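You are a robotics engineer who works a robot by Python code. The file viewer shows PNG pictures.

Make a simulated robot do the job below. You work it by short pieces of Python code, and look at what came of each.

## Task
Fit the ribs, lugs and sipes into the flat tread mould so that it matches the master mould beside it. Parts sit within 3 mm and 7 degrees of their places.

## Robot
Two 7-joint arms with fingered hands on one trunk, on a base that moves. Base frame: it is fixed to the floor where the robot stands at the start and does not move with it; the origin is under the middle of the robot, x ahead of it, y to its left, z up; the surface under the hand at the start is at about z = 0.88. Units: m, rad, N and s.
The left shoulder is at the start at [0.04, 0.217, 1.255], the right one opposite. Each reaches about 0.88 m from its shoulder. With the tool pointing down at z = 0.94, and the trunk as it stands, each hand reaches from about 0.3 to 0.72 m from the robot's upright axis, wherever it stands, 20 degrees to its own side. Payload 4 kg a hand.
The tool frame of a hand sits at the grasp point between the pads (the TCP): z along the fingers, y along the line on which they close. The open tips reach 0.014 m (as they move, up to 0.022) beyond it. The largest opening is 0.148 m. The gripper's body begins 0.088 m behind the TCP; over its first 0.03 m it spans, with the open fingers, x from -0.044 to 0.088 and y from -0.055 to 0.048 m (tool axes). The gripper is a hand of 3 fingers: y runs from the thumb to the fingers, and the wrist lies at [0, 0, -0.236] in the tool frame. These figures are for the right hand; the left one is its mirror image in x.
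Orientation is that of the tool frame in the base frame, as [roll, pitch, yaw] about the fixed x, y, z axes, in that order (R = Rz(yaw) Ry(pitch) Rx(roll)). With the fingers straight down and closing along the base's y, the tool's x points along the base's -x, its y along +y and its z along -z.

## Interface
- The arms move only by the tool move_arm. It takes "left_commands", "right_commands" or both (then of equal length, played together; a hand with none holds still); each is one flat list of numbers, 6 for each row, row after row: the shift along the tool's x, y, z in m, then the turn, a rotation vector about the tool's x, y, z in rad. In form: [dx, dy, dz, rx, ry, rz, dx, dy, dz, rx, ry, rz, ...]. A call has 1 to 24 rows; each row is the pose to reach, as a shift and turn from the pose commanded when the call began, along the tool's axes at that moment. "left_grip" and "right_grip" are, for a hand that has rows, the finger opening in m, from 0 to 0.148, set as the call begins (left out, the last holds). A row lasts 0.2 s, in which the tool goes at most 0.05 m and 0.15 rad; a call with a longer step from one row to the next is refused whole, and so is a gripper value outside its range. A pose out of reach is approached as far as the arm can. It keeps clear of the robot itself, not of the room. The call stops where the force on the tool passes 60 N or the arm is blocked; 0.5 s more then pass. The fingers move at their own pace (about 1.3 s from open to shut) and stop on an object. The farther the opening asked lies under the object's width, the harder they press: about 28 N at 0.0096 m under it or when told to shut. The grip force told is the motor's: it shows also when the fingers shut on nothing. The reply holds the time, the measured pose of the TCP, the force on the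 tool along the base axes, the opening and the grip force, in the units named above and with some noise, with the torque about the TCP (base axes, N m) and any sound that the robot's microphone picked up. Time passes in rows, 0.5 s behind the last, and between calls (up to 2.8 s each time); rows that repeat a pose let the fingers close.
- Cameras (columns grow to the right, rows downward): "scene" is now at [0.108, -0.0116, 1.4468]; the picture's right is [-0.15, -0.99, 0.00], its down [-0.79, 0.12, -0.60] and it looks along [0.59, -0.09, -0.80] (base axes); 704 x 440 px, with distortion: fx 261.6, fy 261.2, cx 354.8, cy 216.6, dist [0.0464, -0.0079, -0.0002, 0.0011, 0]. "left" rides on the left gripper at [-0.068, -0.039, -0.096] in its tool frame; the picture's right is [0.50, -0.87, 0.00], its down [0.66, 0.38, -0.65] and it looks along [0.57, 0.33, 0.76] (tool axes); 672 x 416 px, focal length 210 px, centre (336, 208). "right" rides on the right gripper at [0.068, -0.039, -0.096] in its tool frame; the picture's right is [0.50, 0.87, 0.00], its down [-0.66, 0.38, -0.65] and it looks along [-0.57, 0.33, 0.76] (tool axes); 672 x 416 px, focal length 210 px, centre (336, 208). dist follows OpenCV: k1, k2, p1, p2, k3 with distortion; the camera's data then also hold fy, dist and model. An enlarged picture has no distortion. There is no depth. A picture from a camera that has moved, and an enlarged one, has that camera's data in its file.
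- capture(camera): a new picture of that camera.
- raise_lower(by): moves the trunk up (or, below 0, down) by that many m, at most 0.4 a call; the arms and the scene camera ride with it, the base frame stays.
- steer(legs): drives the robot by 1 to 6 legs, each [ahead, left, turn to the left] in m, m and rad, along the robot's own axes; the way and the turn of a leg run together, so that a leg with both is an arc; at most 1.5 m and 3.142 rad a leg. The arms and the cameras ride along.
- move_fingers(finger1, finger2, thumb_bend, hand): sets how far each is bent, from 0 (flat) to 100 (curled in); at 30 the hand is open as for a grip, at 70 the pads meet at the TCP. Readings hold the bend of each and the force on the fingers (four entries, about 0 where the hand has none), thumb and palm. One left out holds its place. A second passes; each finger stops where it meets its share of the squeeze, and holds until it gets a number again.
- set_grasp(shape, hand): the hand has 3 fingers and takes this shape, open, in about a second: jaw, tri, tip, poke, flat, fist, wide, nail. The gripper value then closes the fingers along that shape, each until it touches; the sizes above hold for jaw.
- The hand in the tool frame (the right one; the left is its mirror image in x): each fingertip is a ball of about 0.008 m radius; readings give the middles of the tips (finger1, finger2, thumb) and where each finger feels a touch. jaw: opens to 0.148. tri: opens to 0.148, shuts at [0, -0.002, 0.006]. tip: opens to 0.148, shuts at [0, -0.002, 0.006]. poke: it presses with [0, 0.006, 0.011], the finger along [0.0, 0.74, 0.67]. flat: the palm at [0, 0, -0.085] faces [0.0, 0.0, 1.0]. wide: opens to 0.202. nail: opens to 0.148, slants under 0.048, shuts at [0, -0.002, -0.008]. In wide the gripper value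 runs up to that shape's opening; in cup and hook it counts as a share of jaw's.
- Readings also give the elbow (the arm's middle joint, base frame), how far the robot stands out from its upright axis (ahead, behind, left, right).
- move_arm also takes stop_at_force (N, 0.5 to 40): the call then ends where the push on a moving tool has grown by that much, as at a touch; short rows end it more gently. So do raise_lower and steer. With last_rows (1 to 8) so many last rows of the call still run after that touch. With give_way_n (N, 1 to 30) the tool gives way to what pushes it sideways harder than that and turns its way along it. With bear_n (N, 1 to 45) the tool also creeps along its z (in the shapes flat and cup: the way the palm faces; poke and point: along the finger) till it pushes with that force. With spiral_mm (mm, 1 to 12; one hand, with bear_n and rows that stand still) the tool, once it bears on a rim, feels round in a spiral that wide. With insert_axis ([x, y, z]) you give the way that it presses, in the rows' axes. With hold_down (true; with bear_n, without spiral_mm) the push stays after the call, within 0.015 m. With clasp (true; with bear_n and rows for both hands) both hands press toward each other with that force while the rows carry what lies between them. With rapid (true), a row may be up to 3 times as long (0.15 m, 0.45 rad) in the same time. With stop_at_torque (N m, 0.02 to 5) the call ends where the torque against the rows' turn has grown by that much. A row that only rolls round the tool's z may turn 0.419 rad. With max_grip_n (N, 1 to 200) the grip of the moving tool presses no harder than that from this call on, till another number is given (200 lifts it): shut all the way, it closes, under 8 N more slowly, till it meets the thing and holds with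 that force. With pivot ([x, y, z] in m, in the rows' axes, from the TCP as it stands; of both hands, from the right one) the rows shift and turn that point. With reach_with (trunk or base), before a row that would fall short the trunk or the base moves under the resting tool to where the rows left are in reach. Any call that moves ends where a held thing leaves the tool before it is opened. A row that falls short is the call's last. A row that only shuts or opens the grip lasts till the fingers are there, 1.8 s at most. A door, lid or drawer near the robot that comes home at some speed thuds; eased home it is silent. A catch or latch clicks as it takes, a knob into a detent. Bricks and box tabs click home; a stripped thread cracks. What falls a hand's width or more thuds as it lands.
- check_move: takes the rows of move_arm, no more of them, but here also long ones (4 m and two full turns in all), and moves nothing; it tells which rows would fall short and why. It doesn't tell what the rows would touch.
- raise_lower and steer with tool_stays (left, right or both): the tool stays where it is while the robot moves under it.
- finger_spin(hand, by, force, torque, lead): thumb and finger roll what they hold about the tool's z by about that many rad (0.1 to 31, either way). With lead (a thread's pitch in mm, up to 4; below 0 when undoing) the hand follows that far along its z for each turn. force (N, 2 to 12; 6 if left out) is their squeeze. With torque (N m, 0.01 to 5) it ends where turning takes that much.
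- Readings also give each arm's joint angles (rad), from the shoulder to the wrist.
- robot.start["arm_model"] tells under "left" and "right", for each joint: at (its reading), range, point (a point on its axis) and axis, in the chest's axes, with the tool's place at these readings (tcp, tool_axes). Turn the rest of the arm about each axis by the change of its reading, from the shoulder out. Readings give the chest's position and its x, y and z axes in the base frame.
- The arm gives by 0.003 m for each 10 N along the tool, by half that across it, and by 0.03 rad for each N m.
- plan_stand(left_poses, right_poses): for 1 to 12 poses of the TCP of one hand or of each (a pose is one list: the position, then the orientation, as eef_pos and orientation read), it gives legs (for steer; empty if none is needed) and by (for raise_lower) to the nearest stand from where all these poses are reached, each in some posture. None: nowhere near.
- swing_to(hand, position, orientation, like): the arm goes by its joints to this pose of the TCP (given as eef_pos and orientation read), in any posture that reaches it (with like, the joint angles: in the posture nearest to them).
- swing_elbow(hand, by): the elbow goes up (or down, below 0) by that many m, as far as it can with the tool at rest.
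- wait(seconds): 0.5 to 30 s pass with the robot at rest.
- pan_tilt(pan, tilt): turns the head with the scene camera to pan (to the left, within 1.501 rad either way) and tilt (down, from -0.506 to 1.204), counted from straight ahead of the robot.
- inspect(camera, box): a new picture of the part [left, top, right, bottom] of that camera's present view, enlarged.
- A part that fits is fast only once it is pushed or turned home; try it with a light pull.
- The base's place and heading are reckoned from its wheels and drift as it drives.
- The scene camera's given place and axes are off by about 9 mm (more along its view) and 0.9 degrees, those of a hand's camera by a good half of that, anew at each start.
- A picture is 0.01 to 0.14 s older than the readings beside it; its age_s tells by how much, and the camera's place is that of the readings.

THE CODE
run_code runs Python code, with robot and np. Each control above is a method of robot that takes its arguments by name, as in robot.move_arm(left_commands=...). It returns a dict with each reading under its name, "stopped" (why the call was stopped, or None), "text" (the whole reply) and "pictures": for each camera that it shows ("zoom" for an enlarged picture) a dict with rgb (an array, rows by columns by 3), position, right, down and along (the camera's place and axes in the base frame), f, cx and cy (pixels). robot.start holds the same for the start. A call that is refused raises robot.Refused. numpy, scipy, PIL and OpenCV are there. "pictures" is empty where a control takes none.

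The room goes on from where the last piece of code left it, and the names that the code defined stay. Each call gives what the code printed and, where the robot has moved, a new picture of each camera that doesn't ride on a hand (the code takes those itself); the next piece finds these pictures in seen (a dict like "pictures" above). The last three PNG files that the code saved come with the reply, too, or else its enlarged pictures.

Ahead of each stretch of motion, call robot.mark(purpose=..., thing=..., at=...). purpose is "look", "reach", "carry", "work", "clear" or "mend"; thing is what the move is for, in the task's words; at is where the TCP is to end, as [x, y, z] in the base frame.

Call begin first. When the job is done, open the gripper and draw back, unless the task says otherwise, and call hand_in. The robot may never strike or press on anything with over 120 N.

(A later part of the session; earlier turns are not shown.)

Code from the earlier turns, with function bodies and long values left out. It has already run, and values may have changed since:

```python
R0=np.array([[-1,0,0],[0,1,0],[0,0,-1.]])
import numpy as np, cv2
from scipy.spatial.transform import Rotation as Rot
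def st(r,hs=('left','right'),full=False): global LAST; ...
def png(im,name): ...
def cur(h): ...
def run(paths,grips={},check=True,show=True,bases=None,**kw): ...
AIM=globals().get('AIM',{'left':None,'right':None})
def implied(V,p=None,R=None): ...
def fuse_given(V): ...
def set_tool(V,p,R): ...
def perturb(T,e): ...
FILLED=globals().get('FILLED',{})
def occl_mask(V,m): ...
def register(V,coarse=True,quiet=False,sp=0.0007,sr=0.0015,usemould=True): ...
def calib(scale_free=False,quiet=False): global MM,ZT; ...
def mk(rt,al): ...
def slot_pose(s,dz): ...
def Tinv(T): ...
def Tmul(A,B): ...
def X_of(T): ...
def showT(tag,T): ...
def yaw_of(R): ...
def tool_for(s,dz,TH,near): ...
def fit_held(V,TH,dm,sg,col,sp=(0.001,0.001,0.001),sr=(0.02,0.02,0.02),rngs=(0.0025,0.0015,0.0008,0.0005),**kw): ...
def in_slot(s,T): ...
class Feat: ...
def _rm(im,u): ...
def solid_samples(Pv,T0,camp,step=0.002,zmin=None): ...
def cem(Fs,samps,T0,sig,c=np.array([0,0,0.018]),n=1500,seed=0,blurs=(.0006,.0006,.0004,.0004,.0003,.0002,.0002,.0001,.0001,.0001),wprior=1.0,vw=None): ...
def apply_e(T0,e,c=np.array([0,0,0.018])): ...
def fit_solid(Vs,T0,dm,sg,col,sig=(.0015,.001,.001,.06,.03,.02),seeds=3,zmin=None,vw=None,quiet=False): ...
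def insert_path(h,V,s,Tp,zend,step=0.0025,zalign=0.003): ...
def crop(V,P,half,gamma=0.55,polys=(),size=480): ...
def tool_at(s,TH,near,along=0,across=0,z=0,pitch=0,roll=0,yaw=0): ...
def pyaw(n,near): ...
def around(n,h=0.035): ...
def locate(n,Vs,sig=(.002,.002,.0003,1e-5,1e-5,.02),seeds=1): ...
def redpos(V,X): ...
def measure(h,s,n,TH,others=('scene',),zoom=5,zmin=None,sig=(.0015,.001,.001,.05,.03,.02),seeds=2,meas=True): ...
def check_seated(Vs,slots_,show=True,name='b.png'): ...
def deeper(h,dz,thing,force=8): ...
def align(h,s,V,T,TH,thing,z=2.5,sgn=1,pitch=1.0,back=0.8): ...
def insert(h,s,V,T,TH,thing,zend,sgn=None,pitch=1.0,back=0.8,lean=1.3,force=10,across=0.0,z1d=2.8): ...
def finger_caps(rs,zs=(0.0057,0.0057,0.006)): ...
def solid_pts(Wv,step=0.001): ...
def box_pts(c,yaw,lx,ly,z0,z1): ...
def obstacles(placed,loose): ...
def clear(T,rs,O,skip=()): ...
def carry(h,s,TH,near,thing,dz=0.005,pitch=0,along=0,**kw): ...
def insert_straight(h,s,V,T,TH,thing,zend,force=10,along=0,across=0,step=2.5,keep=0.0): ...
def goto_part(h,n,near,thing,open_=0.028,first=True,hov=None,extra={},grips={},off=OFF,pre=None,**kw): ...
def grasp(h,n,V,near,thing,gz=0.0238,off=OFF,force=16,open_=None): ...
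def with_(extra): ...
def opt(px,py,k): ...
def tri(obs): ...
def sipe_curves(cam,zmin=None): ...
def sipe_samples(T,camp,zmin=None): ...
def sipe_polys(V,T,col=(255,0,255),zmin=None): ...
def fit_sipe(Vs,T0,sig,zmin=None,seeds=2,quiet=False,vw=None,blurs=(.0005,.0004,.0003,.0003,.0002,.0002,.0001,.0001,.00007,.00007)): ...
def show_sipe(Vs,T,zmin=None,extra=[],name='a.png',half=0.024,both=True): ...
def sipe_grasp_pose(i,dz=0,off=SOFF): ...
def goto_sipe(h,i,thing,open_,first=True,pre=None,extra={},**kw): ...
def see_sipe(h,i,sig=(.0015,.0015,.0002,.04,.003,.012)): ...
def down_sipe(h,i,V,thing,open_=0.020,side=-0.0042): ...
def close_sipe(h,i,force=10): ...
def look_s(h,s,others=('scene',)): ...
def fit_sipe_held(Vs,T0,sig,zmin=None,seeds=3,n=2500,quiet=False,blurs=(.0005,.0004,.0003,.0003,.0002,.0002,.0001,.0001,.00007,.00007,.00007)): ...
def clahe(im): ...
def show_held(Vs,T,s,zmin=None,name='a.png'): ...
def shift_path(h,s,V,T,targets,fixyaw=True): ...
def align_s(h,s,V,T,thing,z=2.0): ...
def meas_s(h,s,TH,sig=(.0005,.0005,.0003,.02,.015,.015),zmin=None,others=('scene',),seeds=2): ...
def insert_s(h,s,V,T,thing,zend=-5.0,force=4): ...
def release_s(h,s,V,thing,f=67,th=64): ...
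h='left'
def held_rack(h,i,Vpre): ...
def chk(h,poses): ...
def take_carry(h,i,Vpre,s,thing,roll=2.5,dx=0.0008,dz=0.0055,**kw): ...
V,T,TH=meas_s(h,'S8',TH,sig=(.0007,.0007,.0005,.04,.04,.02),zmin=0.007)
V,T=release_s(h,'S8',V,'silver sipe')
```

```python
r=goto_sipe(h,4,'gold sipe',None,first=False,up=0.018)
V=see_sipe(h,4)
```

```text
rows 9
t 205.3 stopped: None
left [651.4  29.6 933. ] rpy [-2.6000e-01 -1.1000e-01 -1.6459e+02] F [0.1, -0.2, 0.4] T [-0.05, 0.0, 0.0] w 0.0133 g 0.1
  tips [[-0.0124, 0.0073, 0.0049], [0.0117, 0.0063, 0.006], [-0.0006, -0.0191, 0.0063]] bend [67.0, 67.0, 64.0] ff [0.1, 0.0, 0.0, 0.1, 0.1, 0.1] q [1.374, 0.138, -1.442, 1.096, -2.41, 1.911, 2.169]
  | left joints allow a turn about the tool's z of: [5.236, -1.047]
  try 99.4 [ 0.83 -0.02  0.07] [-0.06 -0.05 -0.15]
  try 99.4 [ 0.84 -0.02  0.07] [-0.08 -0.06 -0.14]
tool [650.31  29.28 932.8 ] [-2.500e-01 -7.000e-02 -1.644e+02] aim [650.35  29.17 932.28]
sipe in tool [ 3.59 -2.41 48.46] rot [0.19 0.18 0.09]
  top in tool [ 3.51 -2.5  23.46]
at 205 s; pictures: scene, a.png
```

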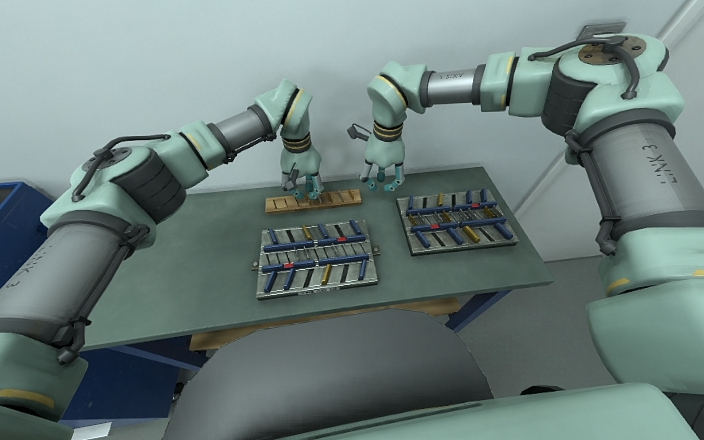

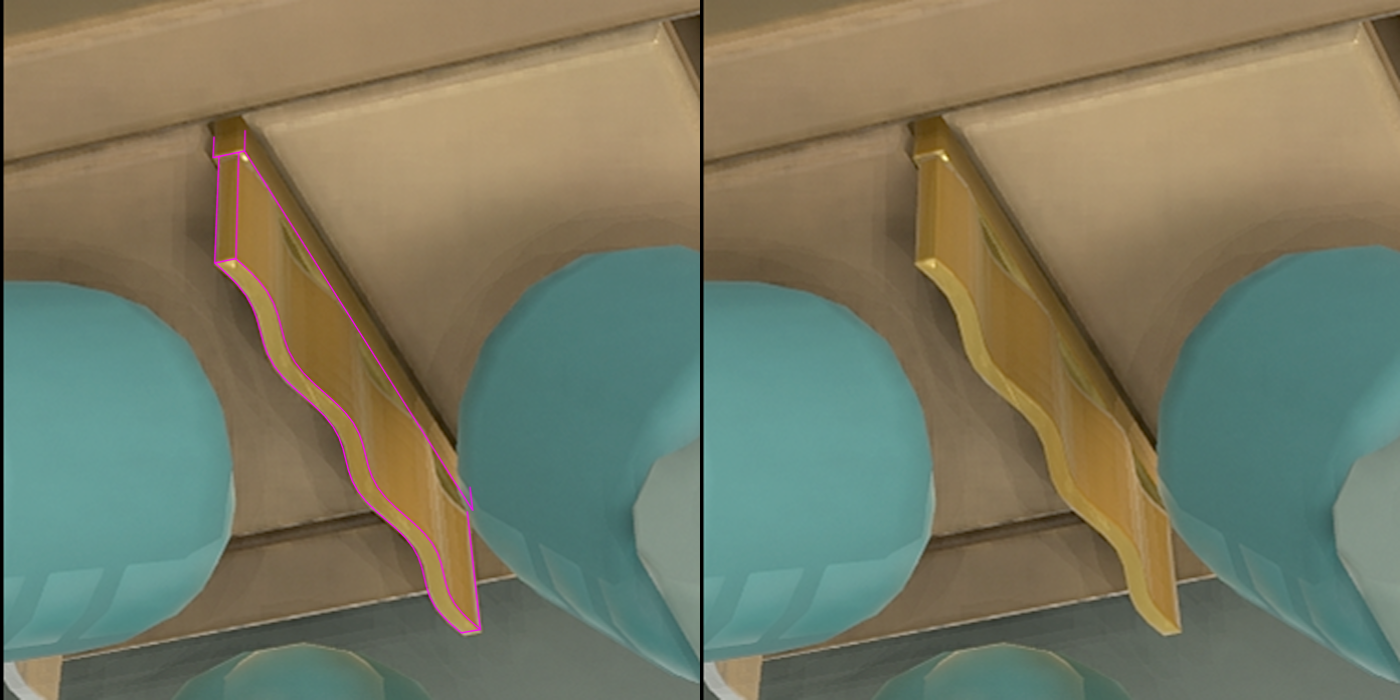

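```python
V=down_sipe(h,4,V,'gold sipe')
```

```text
t 206.8 stopped: None
left [650.3  29.4 908.8] rpy [   0.38    0.17 -164.47] F [0.0, -0.7, 0.0] T [-0.02, -0.05, -0.02] w 0.0211 g 0.1
  tips [[-0.0168, 0.0092, 0.0047], [0.0148, 0.0088, 0.0061], [-0.0004, -0.0171, 0.0057]] bend [65.0, 65.0, 64.0] ff [0.0, 0.0, 0.1, 0.0, 0.0, 0.1] q [1.33, 0.136, -1.436, 1.086, -2.424, 1.862, 2.185]
  | left joints allow a turn about the tool's z of: [5.236, -1.047]
  try 97.9 [0.41 1.03 0.07] [-0.15 -0.05 -0.22]
  try 97.8 [0.41 1.02 0.06] [-0.19 -0.04 -0.23]
tool [650.28  28.07 909.08] [ 4.1000e-01  1.5000e-01 -1.6429e+02] aim [650.35  29.17 910.28]
sipe in tool [ 3.83 -3.94 24.72] rot [-0.37 -0.05 -0.03]
  top in tool [ 3.85 -3.78 -0.28]
at 207 s; pictures: scene, a.png
```

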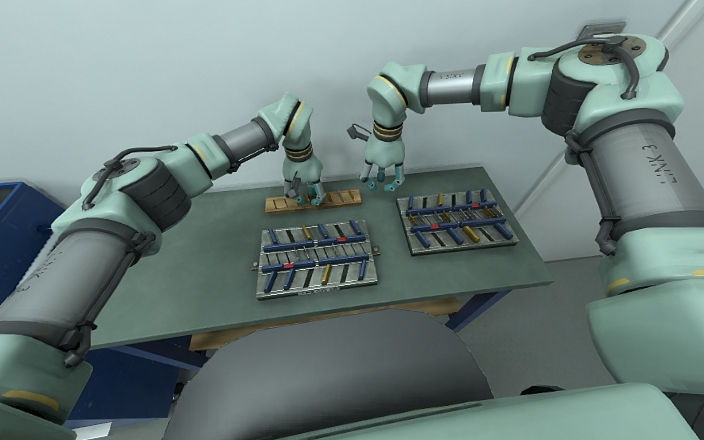

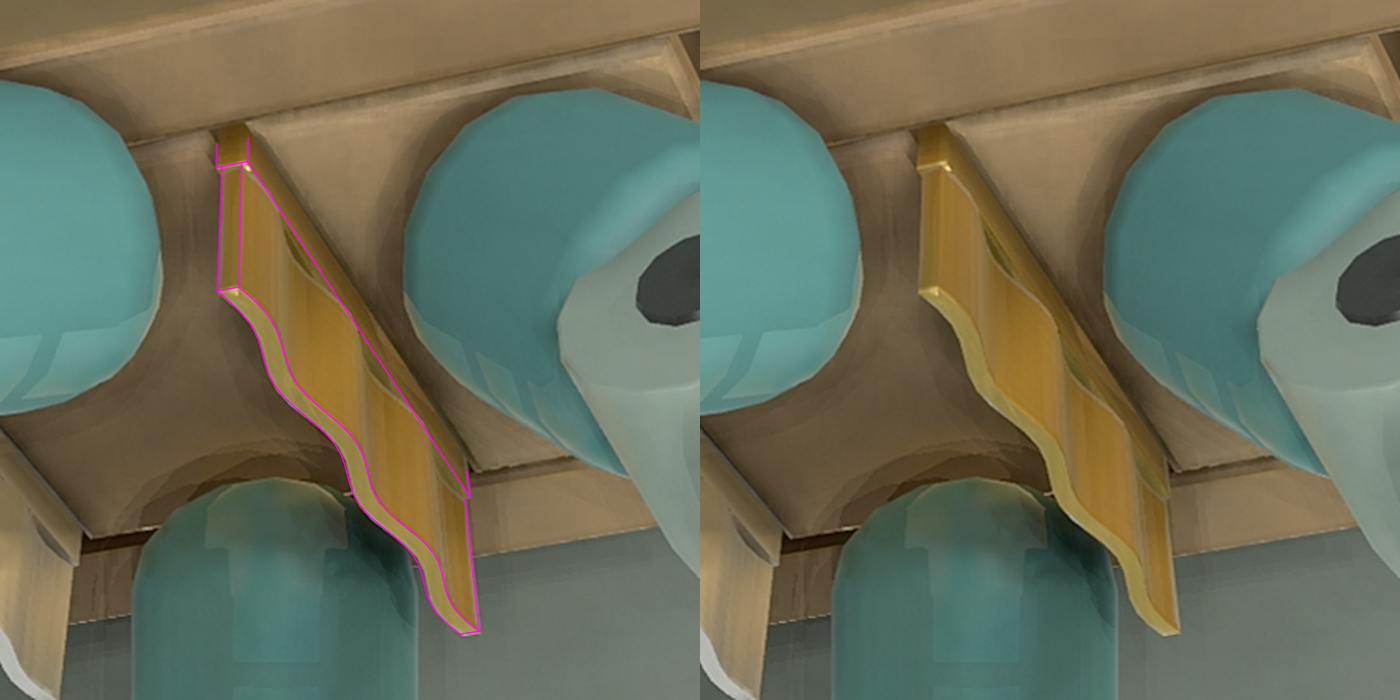

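```python
def take_carry(h,i,Vpre,s,thing,roll=2.8,dx=0.0008,dz=0.005,fix=None,**kw):
    p,R=Vpre.tool; THp=Vpre.TH[0].copy(); AIM[h]=Vpre.tool
    if fix is not None:
        p=p+R@(np.array(fix)*1e-3); THp=THp-np.array(fix)*1e-3*0.7
    robot.mark(purpose='reach',thing=thing,at=list(p))
    r=run({h:[(p,R)]*2},{h:0.0},max_grip_n=10); tc=r.get(h+'_touch'); print('  touch',tc)
    assert all(t is not None for t in tc), 'not all three touch'
    TH=(np.array([THp[0]+dx,-0.0024,THp[2]-0.0005]),Rot.from_rotvec([-np.radians(roll),0,0]).as_matrix()@R0)
    a=dict(up=0.03,h0=0.03,h1=0.025,dz=dz,down=0.02); a.update(kw)
    r=carry(h,s,TH,196,thing,**a)
    return meas_s(h,s,TH,sig=(.001,.0008,.0007,.05,.03,.03))
V,T,TH=take_carry(h,4,V,'S2','gold sipe',fix=(0.5,-1.2,-1.6))
```

```text
t 207.8 stopped: None
left [650.7  29.4 911.5] rpy [   0.38    0.17 -164.47] F [0.1, 0.0, 0.4] T [0.05, 0.0, -0.03] w 0.003 g 7.9
  tips [[-0.0089, 0.0037, 0.0059], [0.0079, 0.0047, 0.0065], [-0.0002, -0.011, 0.006]] bend [69.0, 69.0, 69.0] ff [0.6, 0.9, 0.0, 0.1, 1.4, 0.0] q [1.333, 0.14, -1.436, 1.086, -2.421, 1.864, 2.182]
  | left joints allow a turn about the tool's z of: [5.236, -1.047]
  touch [[-0.0084, -0.0015, 0.0059], [0.0082, -0.0018, 0.0063], [0.0, -0.0041, 0.0057]]
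rows 10 turn 0
t 210.3 stopped: None
left [478.  105.  930.6] rpy [-2.9600e+00 -1.1000e-01 -1.6413e+02] F [0.7, -0.3, 0.9] T [0.03, 0.01, 0.0] w 0.0043 g 9.3
  tips [[-0.0069, 0.0034, 0.0042], [0.0054, 0.0043, 0.0056], [0.0002, -0.0087, 0.0051]] bend [71.0, 71.0, 69.0] ff [8.3, 8.0, 0.0, 0.0, 11.3, 0.0] q [1.271, 0.504, -1.447, 2.004, -2.536, 2.11, 2.597]
  | left joints allow a turn about the tool's z of: [6.109, -0.698]
reg left n 158 med 0.097 corr [-0.6 -0.8  0.3 -0.1 -0.8 -0.9] tool [477.54 104.07 931.66] [-2.9200e+00 -5.0000e-02 -1.6417e+02]
reg scene n 195 med 0.163 corr [ 0.  -0.1  0.2 -0.1  0.2 -0.1] tool [ 167.93  -12.86 1440.46] 
  try 251.3 [0.9  0.68 0.1 ] [-0.51 -1.35 -0.38]
  try 251.3 [0.91 0.68 0.1 ] [-0.5  -1.34 -0.38]
against slot S2 along/across/up mm [-0.51 -1.08  5.14] roll/pitch/yaw [ 0.63  1.4  -0.53]
TH [ 2.91 -1.9  25.21] rot [ 2.29 -1.34 -0.41]
at 210 s; pictures: scene, a.png
```

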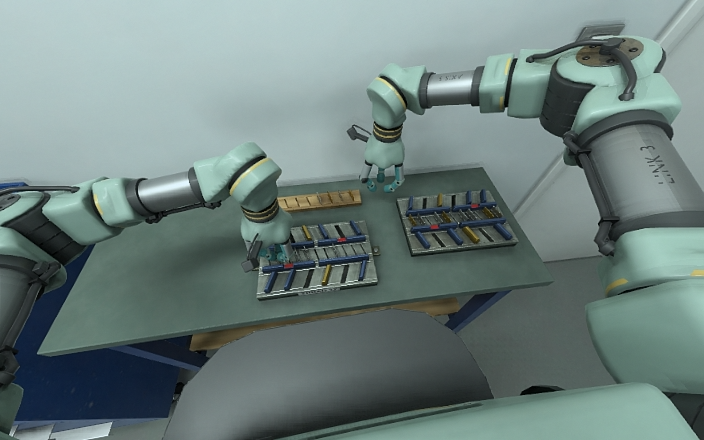

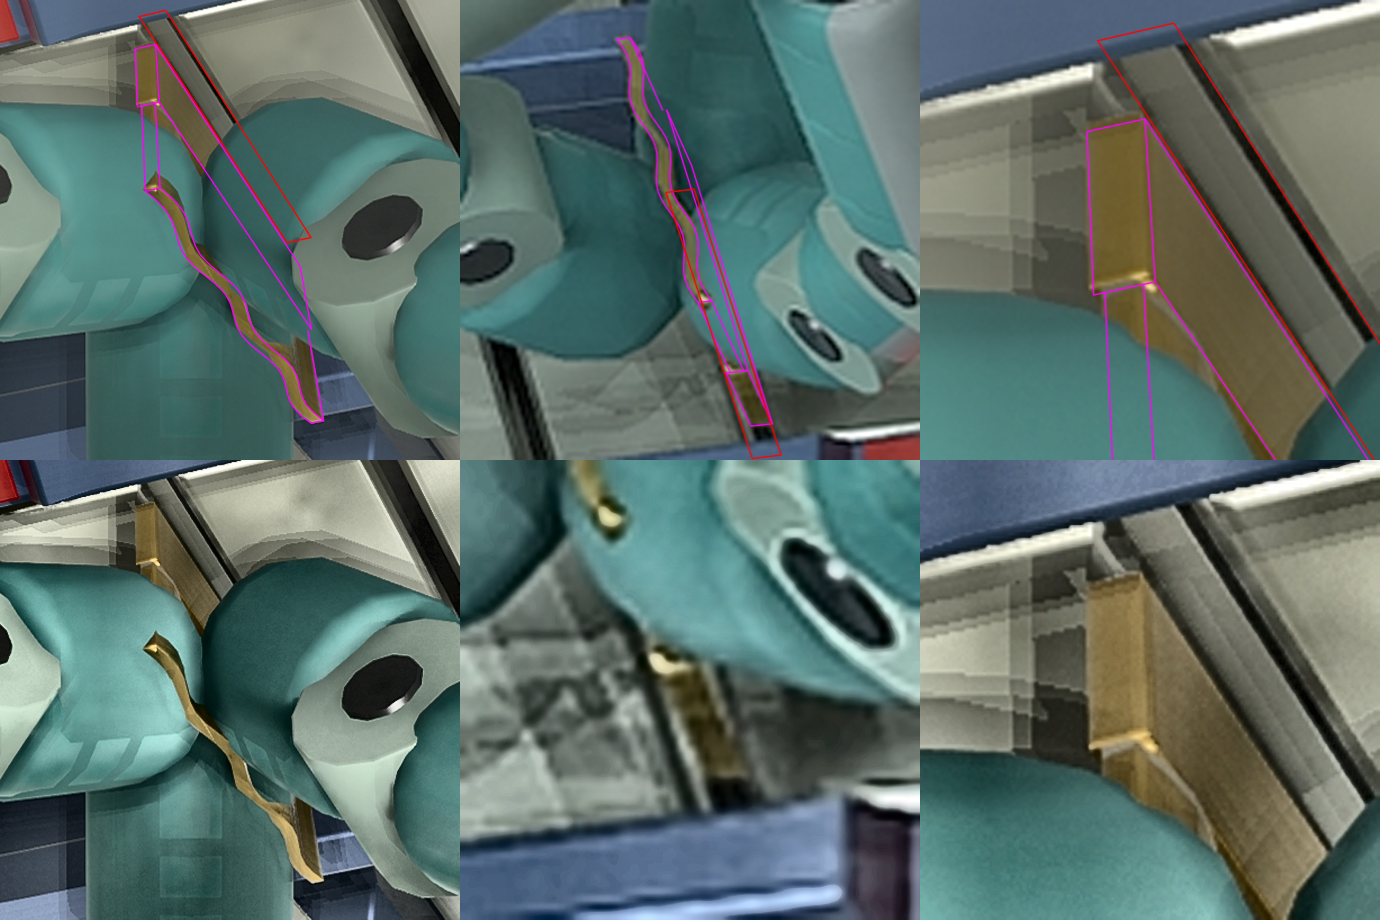

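```python
r=align_s(h,'S2',V,T,'gold sipe',z=2.0)
V,T,TH=meas_s(h,'S2',TH)
```

```text
against slot S2 along/across/up mm [-0.51 -1.08  5.14] roll/pitch/yaw [ 0.63  1.4  -0.53]
against slot S2 along/across/up mm [-0.51 -1.08  5.14] roll/pitch/yaw [ 0.63  1.4  -0.53]
t 211.2 stopped: None
left [477.7 105.3 928. ] rpy [  -3.01   -0.23 -163.61] F [-0.6, 0.6, 0.5] T [0.01, 0.02, 0.0] w 0.0036 g 10.4
  | left joints allow a turn about the tool's z of: [6.109, -0.698]
reg left n 154 med 0.087 corr [-0.  -0.6  0.3 -0.1 -1.3 -1.3] tool [477.31 105.35 928.96] [-2.9500e+00 -1.3000e-01 -1.6369e+02]
reg scene n 194 med 0.188 corr [ 0.  -0.1  0.2  0.   0.1 -0.1] tool [ 167.62  -12.69 1440.62] 
  try 252.5 [ 0.17 -0.48 -0.13] [ 0.63  0.15 -0.45]
  try 252.4 [ 0.17 -0.48 -0.13] [ 0.62  0.14 -0.45]
against slot S2 along/across/up mm [-0.56  0.52  2.31] roll/pitch/yaw [ 0.03  1.34 -0.49]
TH [ 2.79 -2.16 25.35] rot [ 2.92 -1.18 -0.85]
at 211 s; pictures: scene, a.png
```

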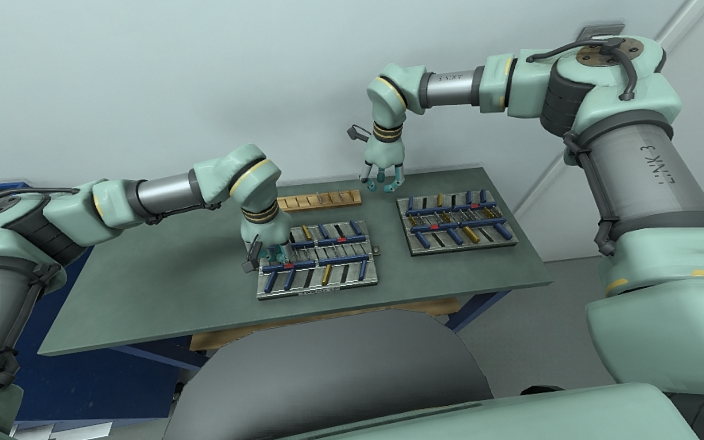

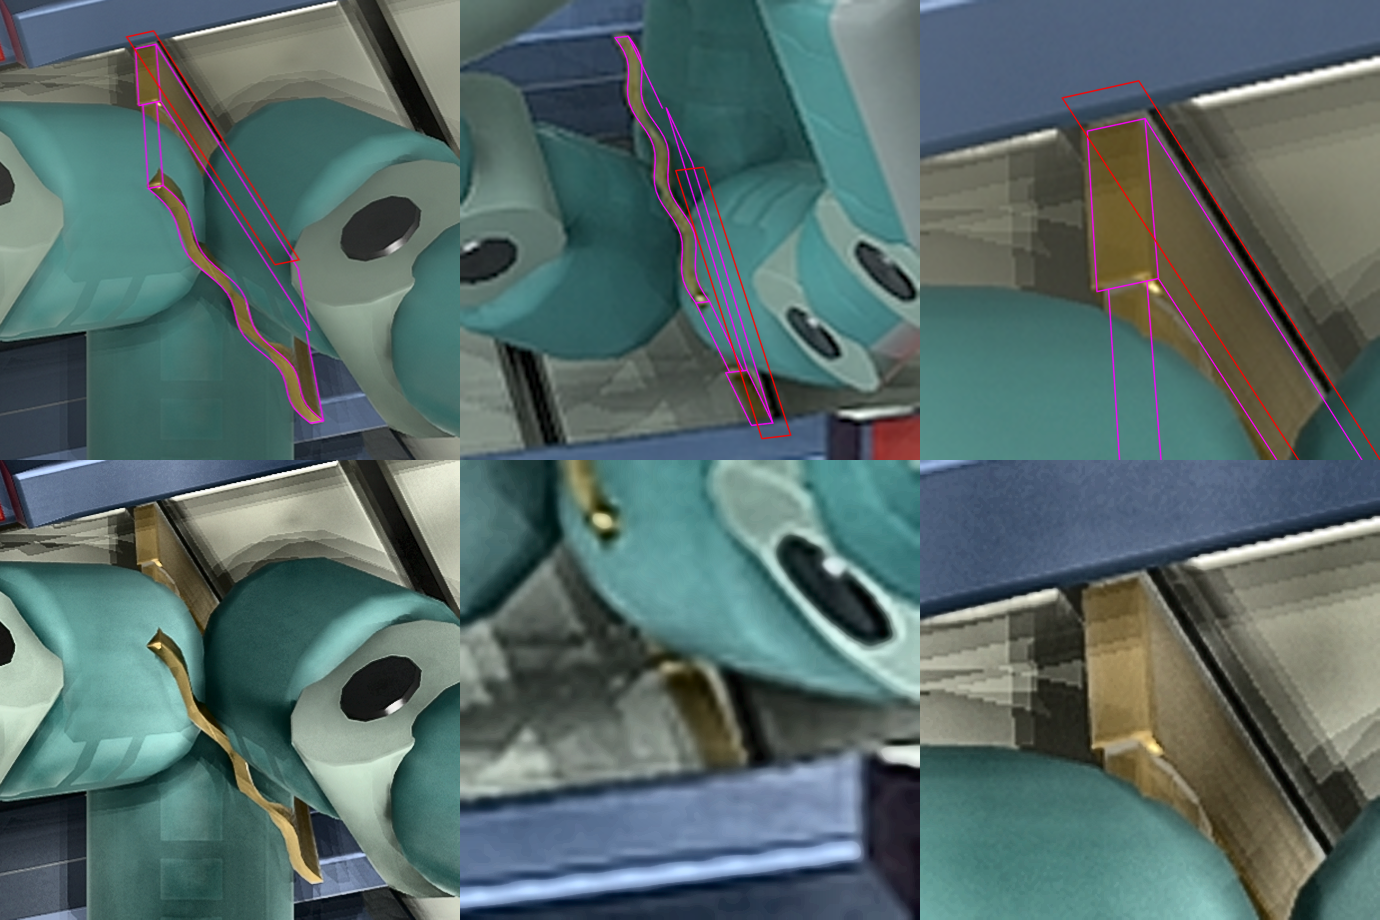

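```python
r=insert_s(h,'S2',V,T,'gold sipe',zend=-4.3); FILLED['S2']='k4'
V,T,TH=meas_s(h,'S2',TH,sig=(.0007,.0007,.0005,.04,.04,.02),zmin=0.007)
```

```text
against slot S2 along/across/up mm [-0.56  0.52  2.31] roll/pitch/yaw [ 0.03  1.34 -0.49]
against slot S2 along/across/up mm [-0.56  0.52  2.31] roll/pitch/yaw [ 0.03  1.34 -0.49]
t 212.4 stopped: None
left [477.9 106.4 923. ] rpy [  -3.01   -0.23 -163.73] F [-0.2, -1.4, 0.6] T [-0.02, 0.01, 0.03] w 0.0037 g 10.0
  tips [[-0.0065, 0.004, 0.0057], [0.0054, 0.0043, 0.0056], [0.0003, -0.0097, 0.0058]] bend [71.0, 71.0, 69.0] ff [8.4, 8.2, 0.1, 0.1, 11.6, 0.0] q [1.251, 0.508, -1.452, 1.993, -2.548, 2.094, 2.599]
  | left joints allow a turn about the tool's z of: [6.109, -0.698]
  touch [[-0.0051, -0.0005, 0.0056], [0.0051, -0.0005, 0.0066], [0.0003, -0.0039, 0.0048]]
reg left n 124 med 0.090 corr [ 0.2 -0.6 -0.1  0.2 -0.7 -0.5] tool [478.19 105.94 922.36] [-2.9700e+00 -1.4000e-01 -1.6375e+02]
reg scene n 191 med 0.171 corr [ 0.1 -0.1  0.1  0.1  0.1 -0.2] tool [ 167.49  -13.05 1440.49] 
  try 218.2 [-0.1   0.11 -0.13] [1.56 0.79 0.06]
  try 218.2 [-0.08  0.11 -0.14] [1.54 0.9  0.07]
against slot S2 along/across/up mm [ 0.81  0.18 -4.42] roll/pitch/yaw [-1.52  0.56 -0.48]
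TH [ 3.15 -1.49 25.44] rot [ 4.49 -0.4  -0.76]
at 212 s; pictures: scene, a.png
```

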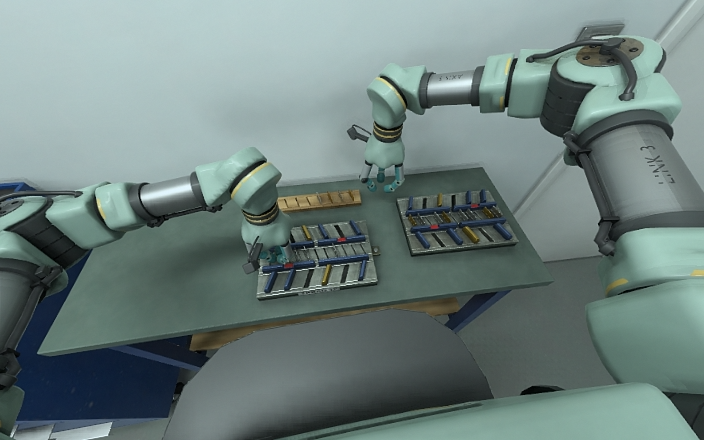

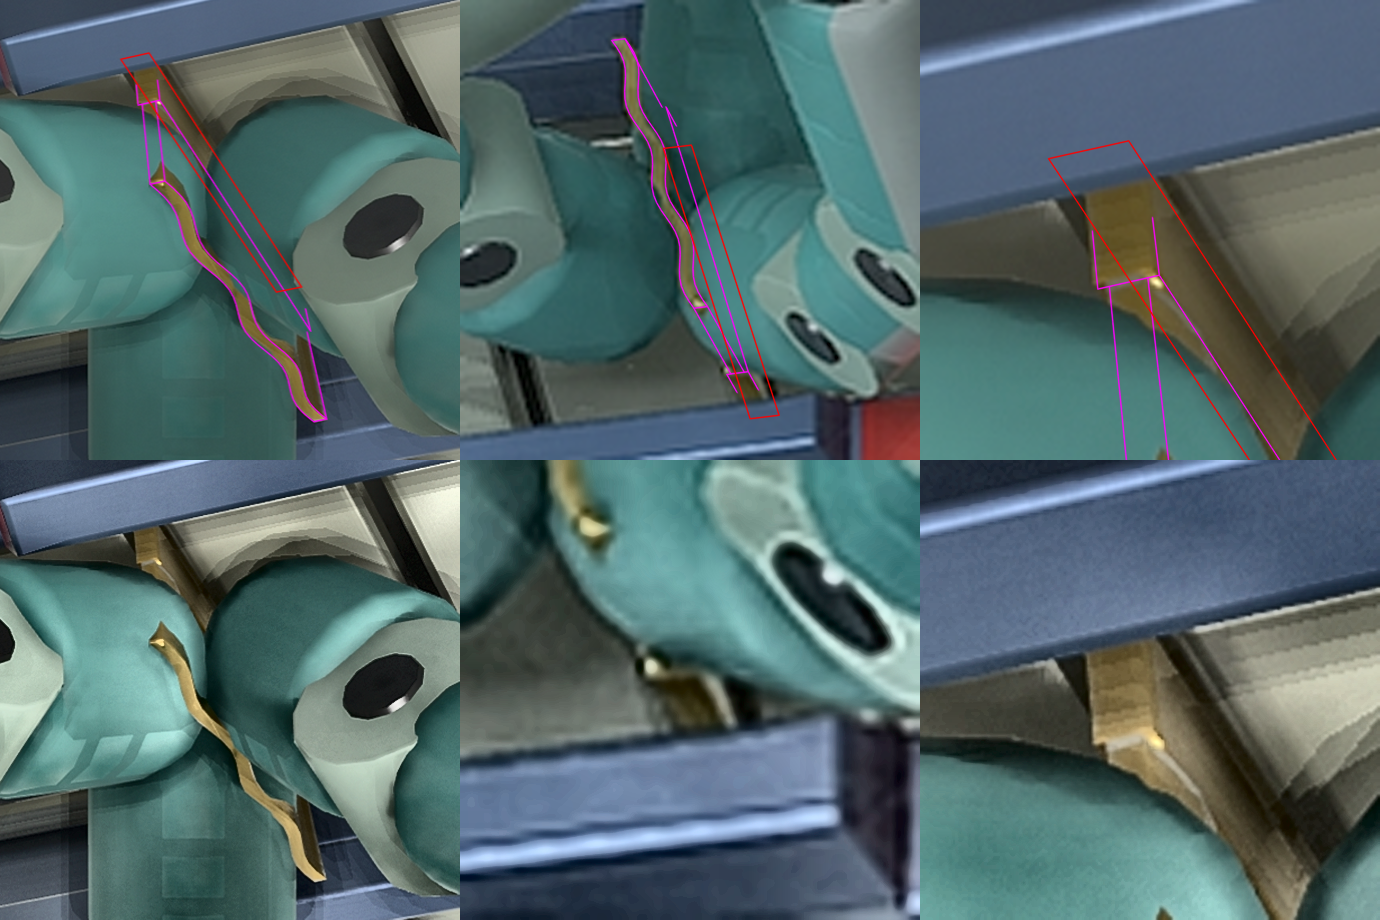

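```python
V,T=release_s(h,'S2',V,'gold sipe')
```

```text
t 213.8 stopped: None
left [477.6 106.5 922.3] rpy [  -3.01   -0.17 -163.73] F [-1.2, 0.3, 2.0] T [-0.02, -0.03, 0.01] w 0.0128 g 1.5
  tips [[-0.0119, 0.0064, 0.0042], [0.0121, 0.0072, 0.005], [-0.0001, -0.0185, 0.0059]] bend [68.0, 67.0, 64.0] ff [0.0, 2.9, 0.1, 0.0, 0.1, 0.0] q [1.251, 0.508, -1.452, 1.995, -2.55, 2.096, 2.601]
  touch [None, [0.0242, 0.013, 0.0042], None]
reg left n 104 med 0.094 corr [-0.7 -0.6 -0.3  0.4 -0.3 -0.6] tool [477.63 106.05 922.63] [-2.9700e+00 -9.0000e-02 -1.6375e+02]
reg scene n 179 med 0.174 corr [ 0.  -0.1  0.2  0.   0.2 -0.2] tool [ 166.94  -12.68 1440.59] 
  try 222.0 [ 0.41  1.11 -1.63] [-4.12 -1.01 -0.36]
  try 222.0 [ 0.4   1.11 -1.62] [-4.1  -0.99 -0.36]
against slot S2 along/across/up mm [ 0.75 -0.33 -9.58] roll/pitch/yaw [-4.12 -1.01 -0.36]
at 214 s; pictures: scene, a.png
```

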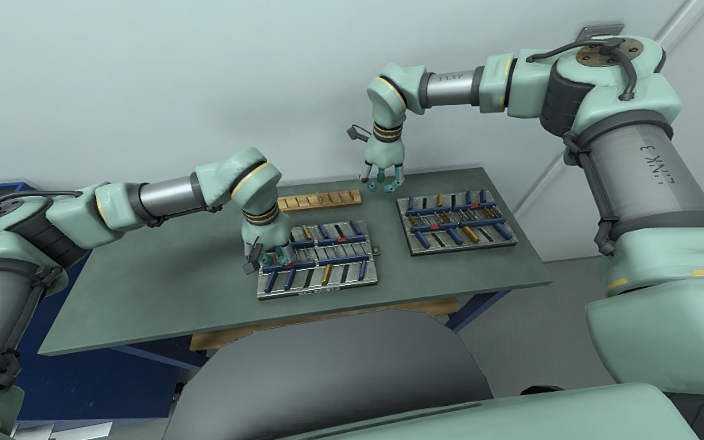

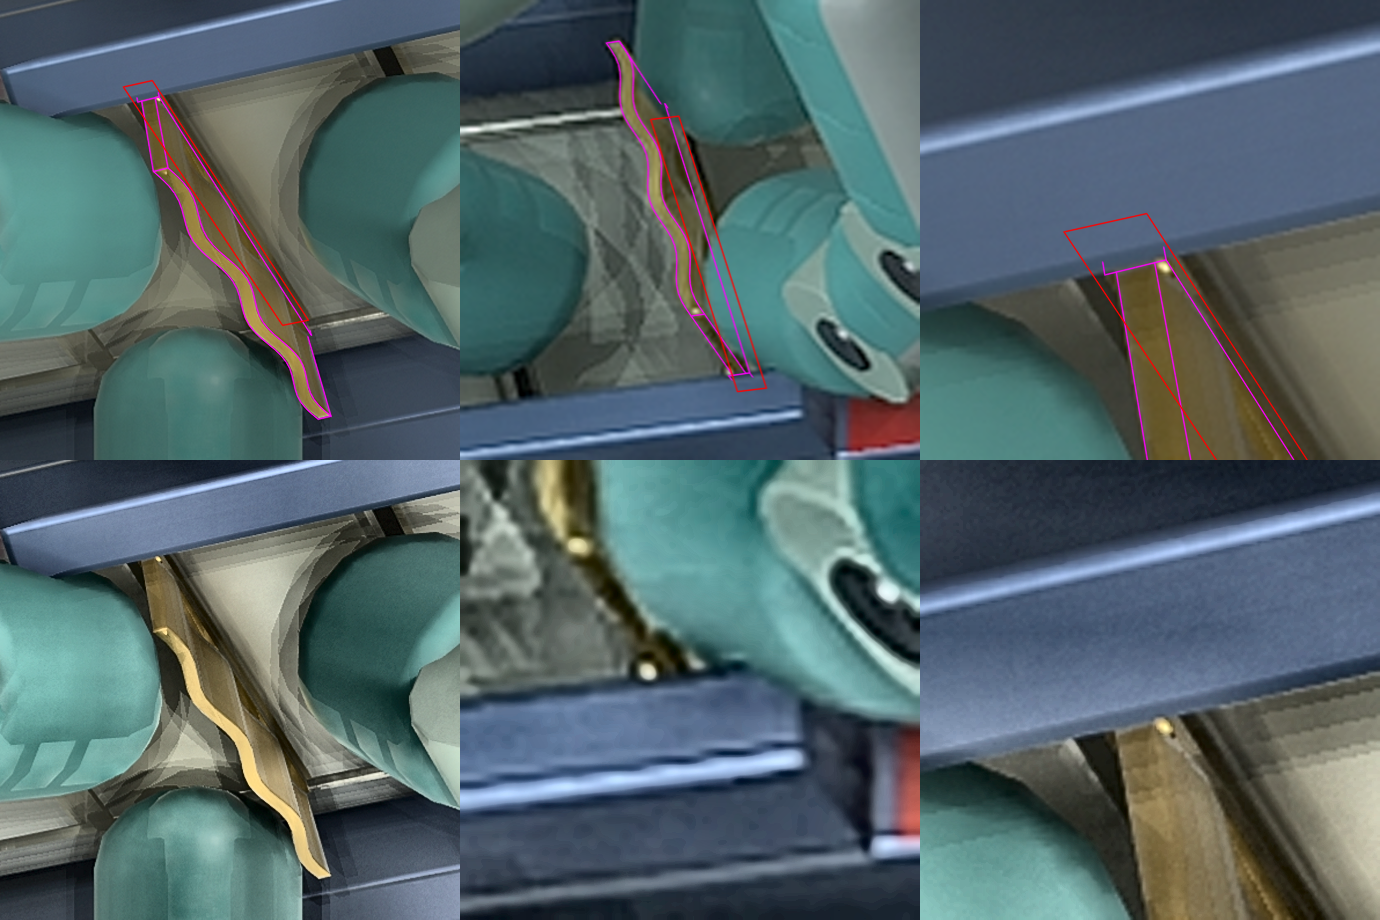

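```python
r=goto_sipe(h,5,'silver sipe',None,first=False,up=0.018)
V=see_sipe(h,5)
```

```text
rows 9
t 216.0 stopped: None
left [ 6.508e+02 -4.000e-01  9.316e+02] rpy [-1.5000e-01 -1.1000e-01 -1.6453e+02] F [-1.1, 0.5, 0.1] T [-0.03, 0.0, -0.04] w 0.0135 g 0.0
  tips [[-0.0118, 0.0074, 0.006], [0.0121, 0.0064, 0.006], [-0.0001, -0.0185, 0.0059]] bend [67.0, 67.0, 64.0] ff [0.0, 0.0, 0.0, 0.0, 0.0, 0.0] q [1.368, 0.058, -1.435, 1.012, -2.426, 1.908, 2.166]
  | left joints allow a turn about the tool's z of: [5.236, -1.047]
  try 122.3 [-0.48 -0.12  0.09] [-0.03 -0.07  0.2 ]
  try 122.3 [-0.47 -0.13  0.08] [-0.04 -0.06  0.2 ]
tool [6.5185e+02 8.0000e-02 9.3149e+02] [-1.4000e-01 -3.0000e-02 -1.6475e+02] aim [ 6.5012e+02 -7.4000e-01  9.3230e+02]
sipe in tool [ 1.64 -2.3  47.1 ] rot [0.03 0.11 0.13]
  top in tool [ 1.59 -2.31 22.1 ]
at 216 s; pictures: scene, a.png
```

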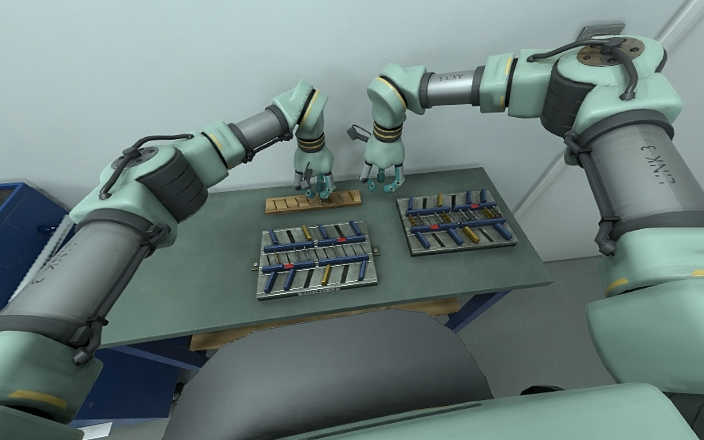

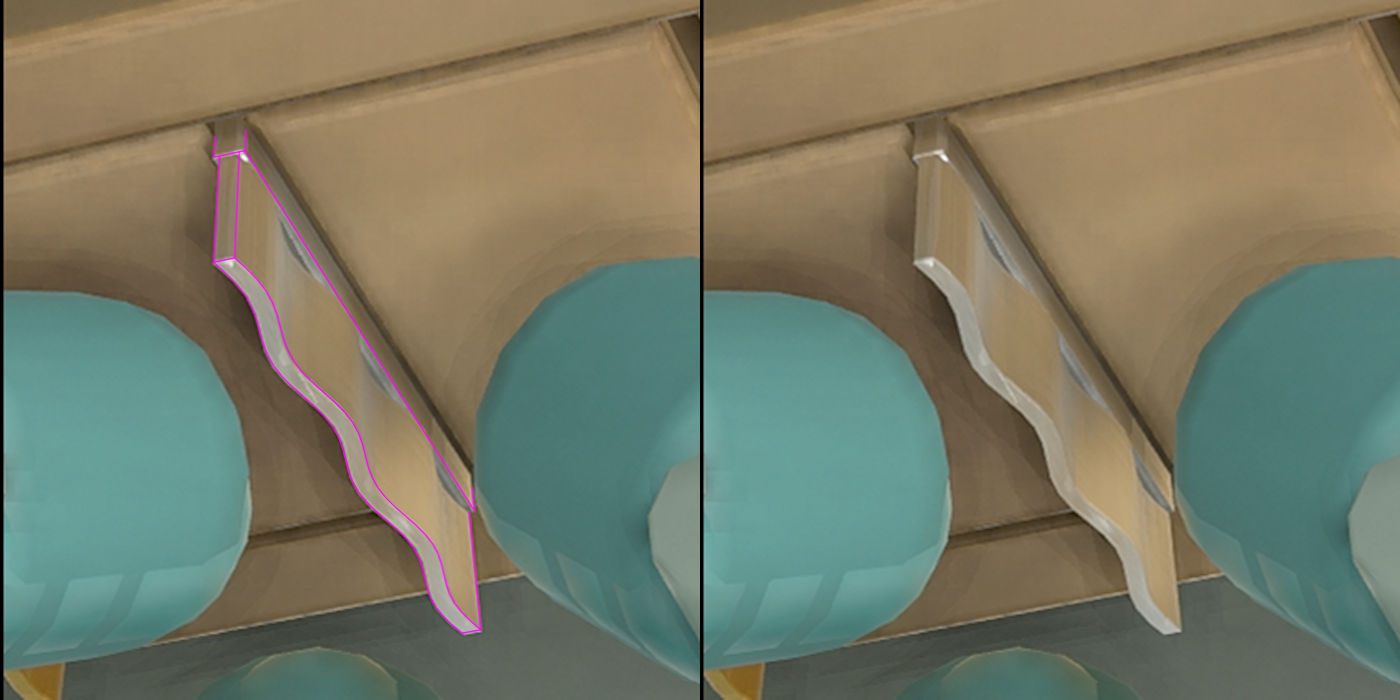

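```python
V=down_sipe(h,5,V,'silver sipe')
```

```text
t 217.4 stopped: None
left [649.9   0.  910.6] rpy [-1.5000e-01  0.0000e+00 -1.6453e+02] F [0.4, 0.0, -0.6] T [0.01, -0.02, -0.04] w 0.0204 g 0.0
  tips [[-0.0159, 0.009, 0.0057], [0.0153, 0.0086, 0.0058], [-0.0005, -0.018, 0.0061]] bend [65.0, 65.0, 64.0] ff [0.0, 0.0, 0.0, 0.1, 0.1, 0.0] q [1.332, 0.054, -1.436, 1.004, -2.438, 1.871, 2.18]
  | left joints allow a turn about the tool's z of: [5.236, -1.047]
  try 113.7 [-0.18  0.28  0.07] [ 0.21 -0.06  0.2 ]
  try 113.6 [-0.19  0.28  0.08] [ 0.22 -0.05  0.2 ]
tool [ 6.5015e+02 -4.3000e-01  9.1129e+02] [-1.3000e-01  3.0000e-02 -1.6473e+02] aim [ 6.5012e+02 -7.4000e-01  9.1030e+02]
sipe in tool [ 3.38 -2.42 26.92] rot [-0.22  0.04  0.11]
  top in tool [ 3.37 -2.32  1.92]
at 217 s; pictures: scene, a.png
```

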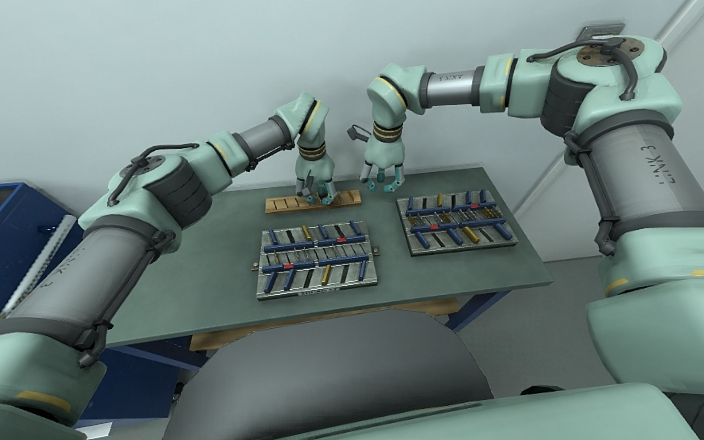

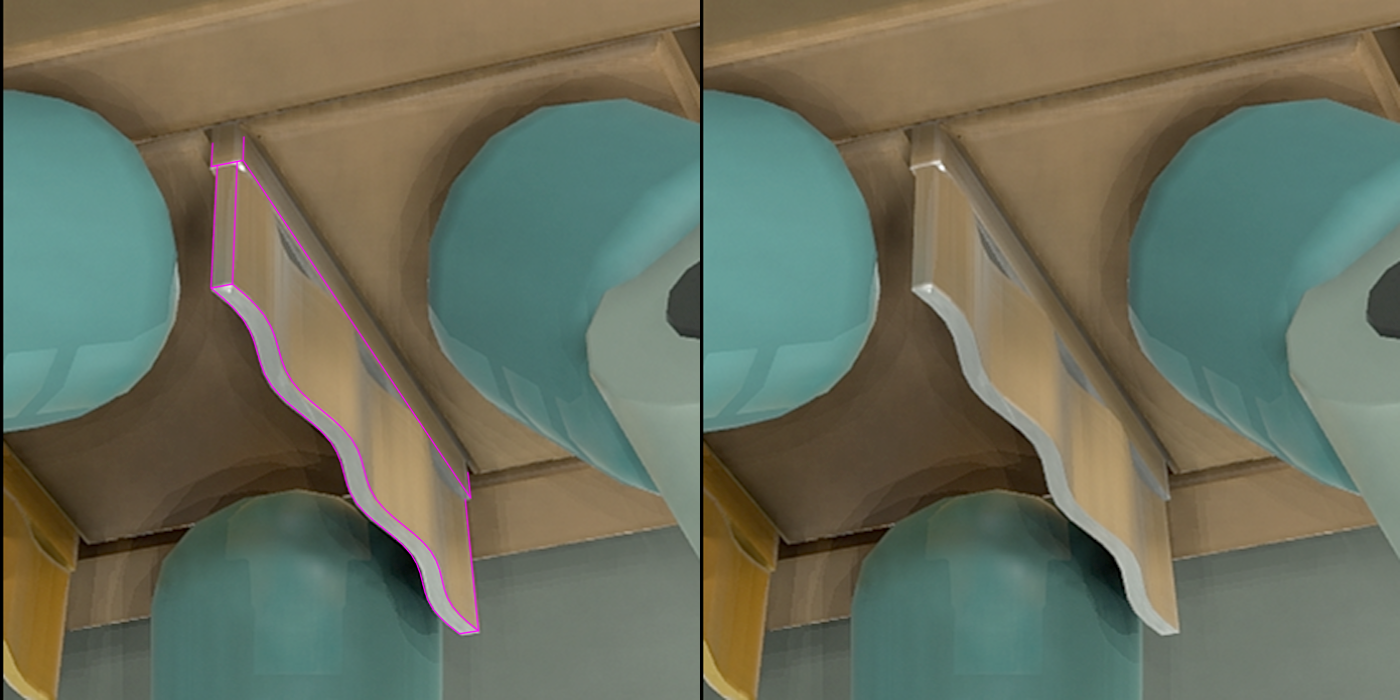

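```python
V,T,TH=take_carry(h,5,V,'S1','silver sipe',dx=0.0005)
```

```text
t 218.9 stopped: None
left [649.9   0.  910.5] rpy [-1.5000e-01  0.0000e+00 -1.6453e+02] F [1.0, 0.4, 0.0] T [-0.01, -0.02, -0.01] w 0.0028 g 10.4
  tips [[-0.0069, 0.0048, 0.005], [0.0054, 0.0038, 0.0045], [0.0001, -0.0089, 0.0065]] bend [70.0, 71.0, 69.0] ff [0.1, 9.6, 0.0, 0.0, 9.4, 0.0] q [1.332, 0.054, -1.436, 1.005, -2.438, 1.871, 2.18]
  | left joints allow a turn about the tool's z of: [5.236, -1.047]
  touch [None, [0.0028, 0.0003, 0.0049], [-0.0005, -0.004, 0.0052]]
Traceback (most recent call last):
  File "code114", line 1, in <module>
    V,T,TH=take_carry(h,5,V,'S1','silver sipe',dx=0.0005)
           ~~~~~~~~~~^^^^^^^^^^^^^^^^^^^^^^^^^^^^^^^^^^^^
  File "code108", line 7, in take_carry
    assert all(t is not None for t in tc), 'not all three touch'
           ~~~^^^^^^^^^^^^^^^^^^^^^^^^^^^
AssertionError: not all three touch
at 219 s; pictures: scene
```

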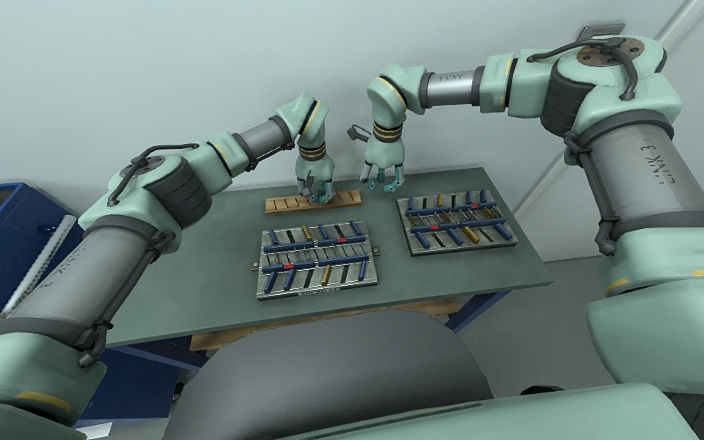

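```python
Vpre=V
V2,TH0=held_rack(h,5,Vpre)
T=fit_sipe_held([V2],Tmul(V2.tool,Vpre.TH),(.0005,.001,.0005,.04,.02,.03),zmin=0.008,seeds=2)
showT('TH',Tmul(Tinv(V2.tool),T))
c=T[0]+T[1][:,2]*0.014
png(np.hstack([crop(V2,c,0.023,gamma=0.8,polys=sipe_polys(V2,T,zmin=0.008),size=700),crop(V2,c,0.023,gamma=0.8,size=700)]),'a.png')
print({k:v for k,v in LAST.items() if k.startswith('left') and ('finger' in k or 'touch' in k or 'tip' in k)})
```

```text
tool(reg) [ 6.4986e+02 -1.8000e-01  9.1120e+02] pre [ 6.5015e+02 -4.3000e-01  9.1129e+02]
  try 95.2 [-0.26 -0.19  0.18] [ 2.98 -0.58  0.42]
  try 95.2 [-0.26 -0.19  0.19] [ 2.98 -0.58  0.42]
TH [ 3.45 -1.57 26.71] rot [ 2.76 -0.53  0.53]
{'left_finger forces': [0.1, 9.6, 0.0, 0.0, 9.4, 0.0], 'left_fingertips': [[-0.0069, 0.0048, 0.005], [0.0054, 0.0038, 0.0045], [0.0001, -0.0089, 0.0065]], 'left_touch': [None, [0.0028, 0.0003, 0.0049], [-0.0005, -0.004, 0.0052]]}
at 219 s; pictures: a.png
```

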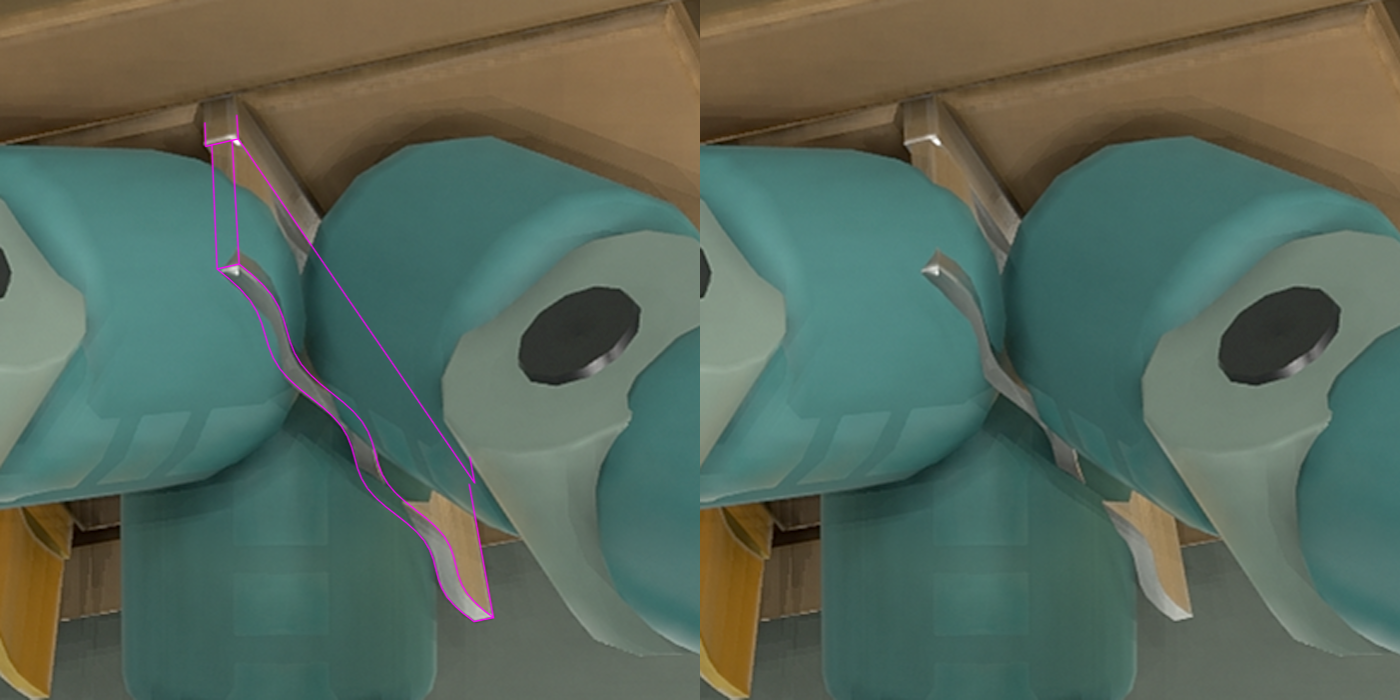

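```python
for k in range(3):
    r=robot.capture(camera='left')
    print({k:v for k,v in r.items() if k.startswith('left') and ('finger' in k or 'touch' in k or 'grip' in k)}, r.get('time'))
print(r['text'][:600])
```

```text
{} None
{} None
{} None
taken
at 219 s; pictures: none, as the robot has not moved
```

```python
r=robot.wait(seconds=0.5); print(r['left_touch'],r['left_finger forces'])
if all(t is not None for t in r['left_touch']):
    AIM[h]=Vpre.tool
    TH=(np.array([0.0036,-0.0019,0.0265]),Rot.from_rotvec([-np.radians(2.8),0,0]).as_matrix()@R0)
    r=carry(h,'S1',TH,196,'silver sipe',up=0.03,h0=0.03,h1=0.025,dz=0.005,down=0.02)
    V,T,TH=meas_s(h,'S1',TH,sig=(.001,.0008,.0007,.05,.03,.03))
```

```text
[None, [0.0023, 0.0015, 0.0054], [0.0002, -0.0042, 0.0046]] [0.0, 9.8, 0.0, 0.0, 9.6, 0.0]
at 219 s; pictures: scene
```

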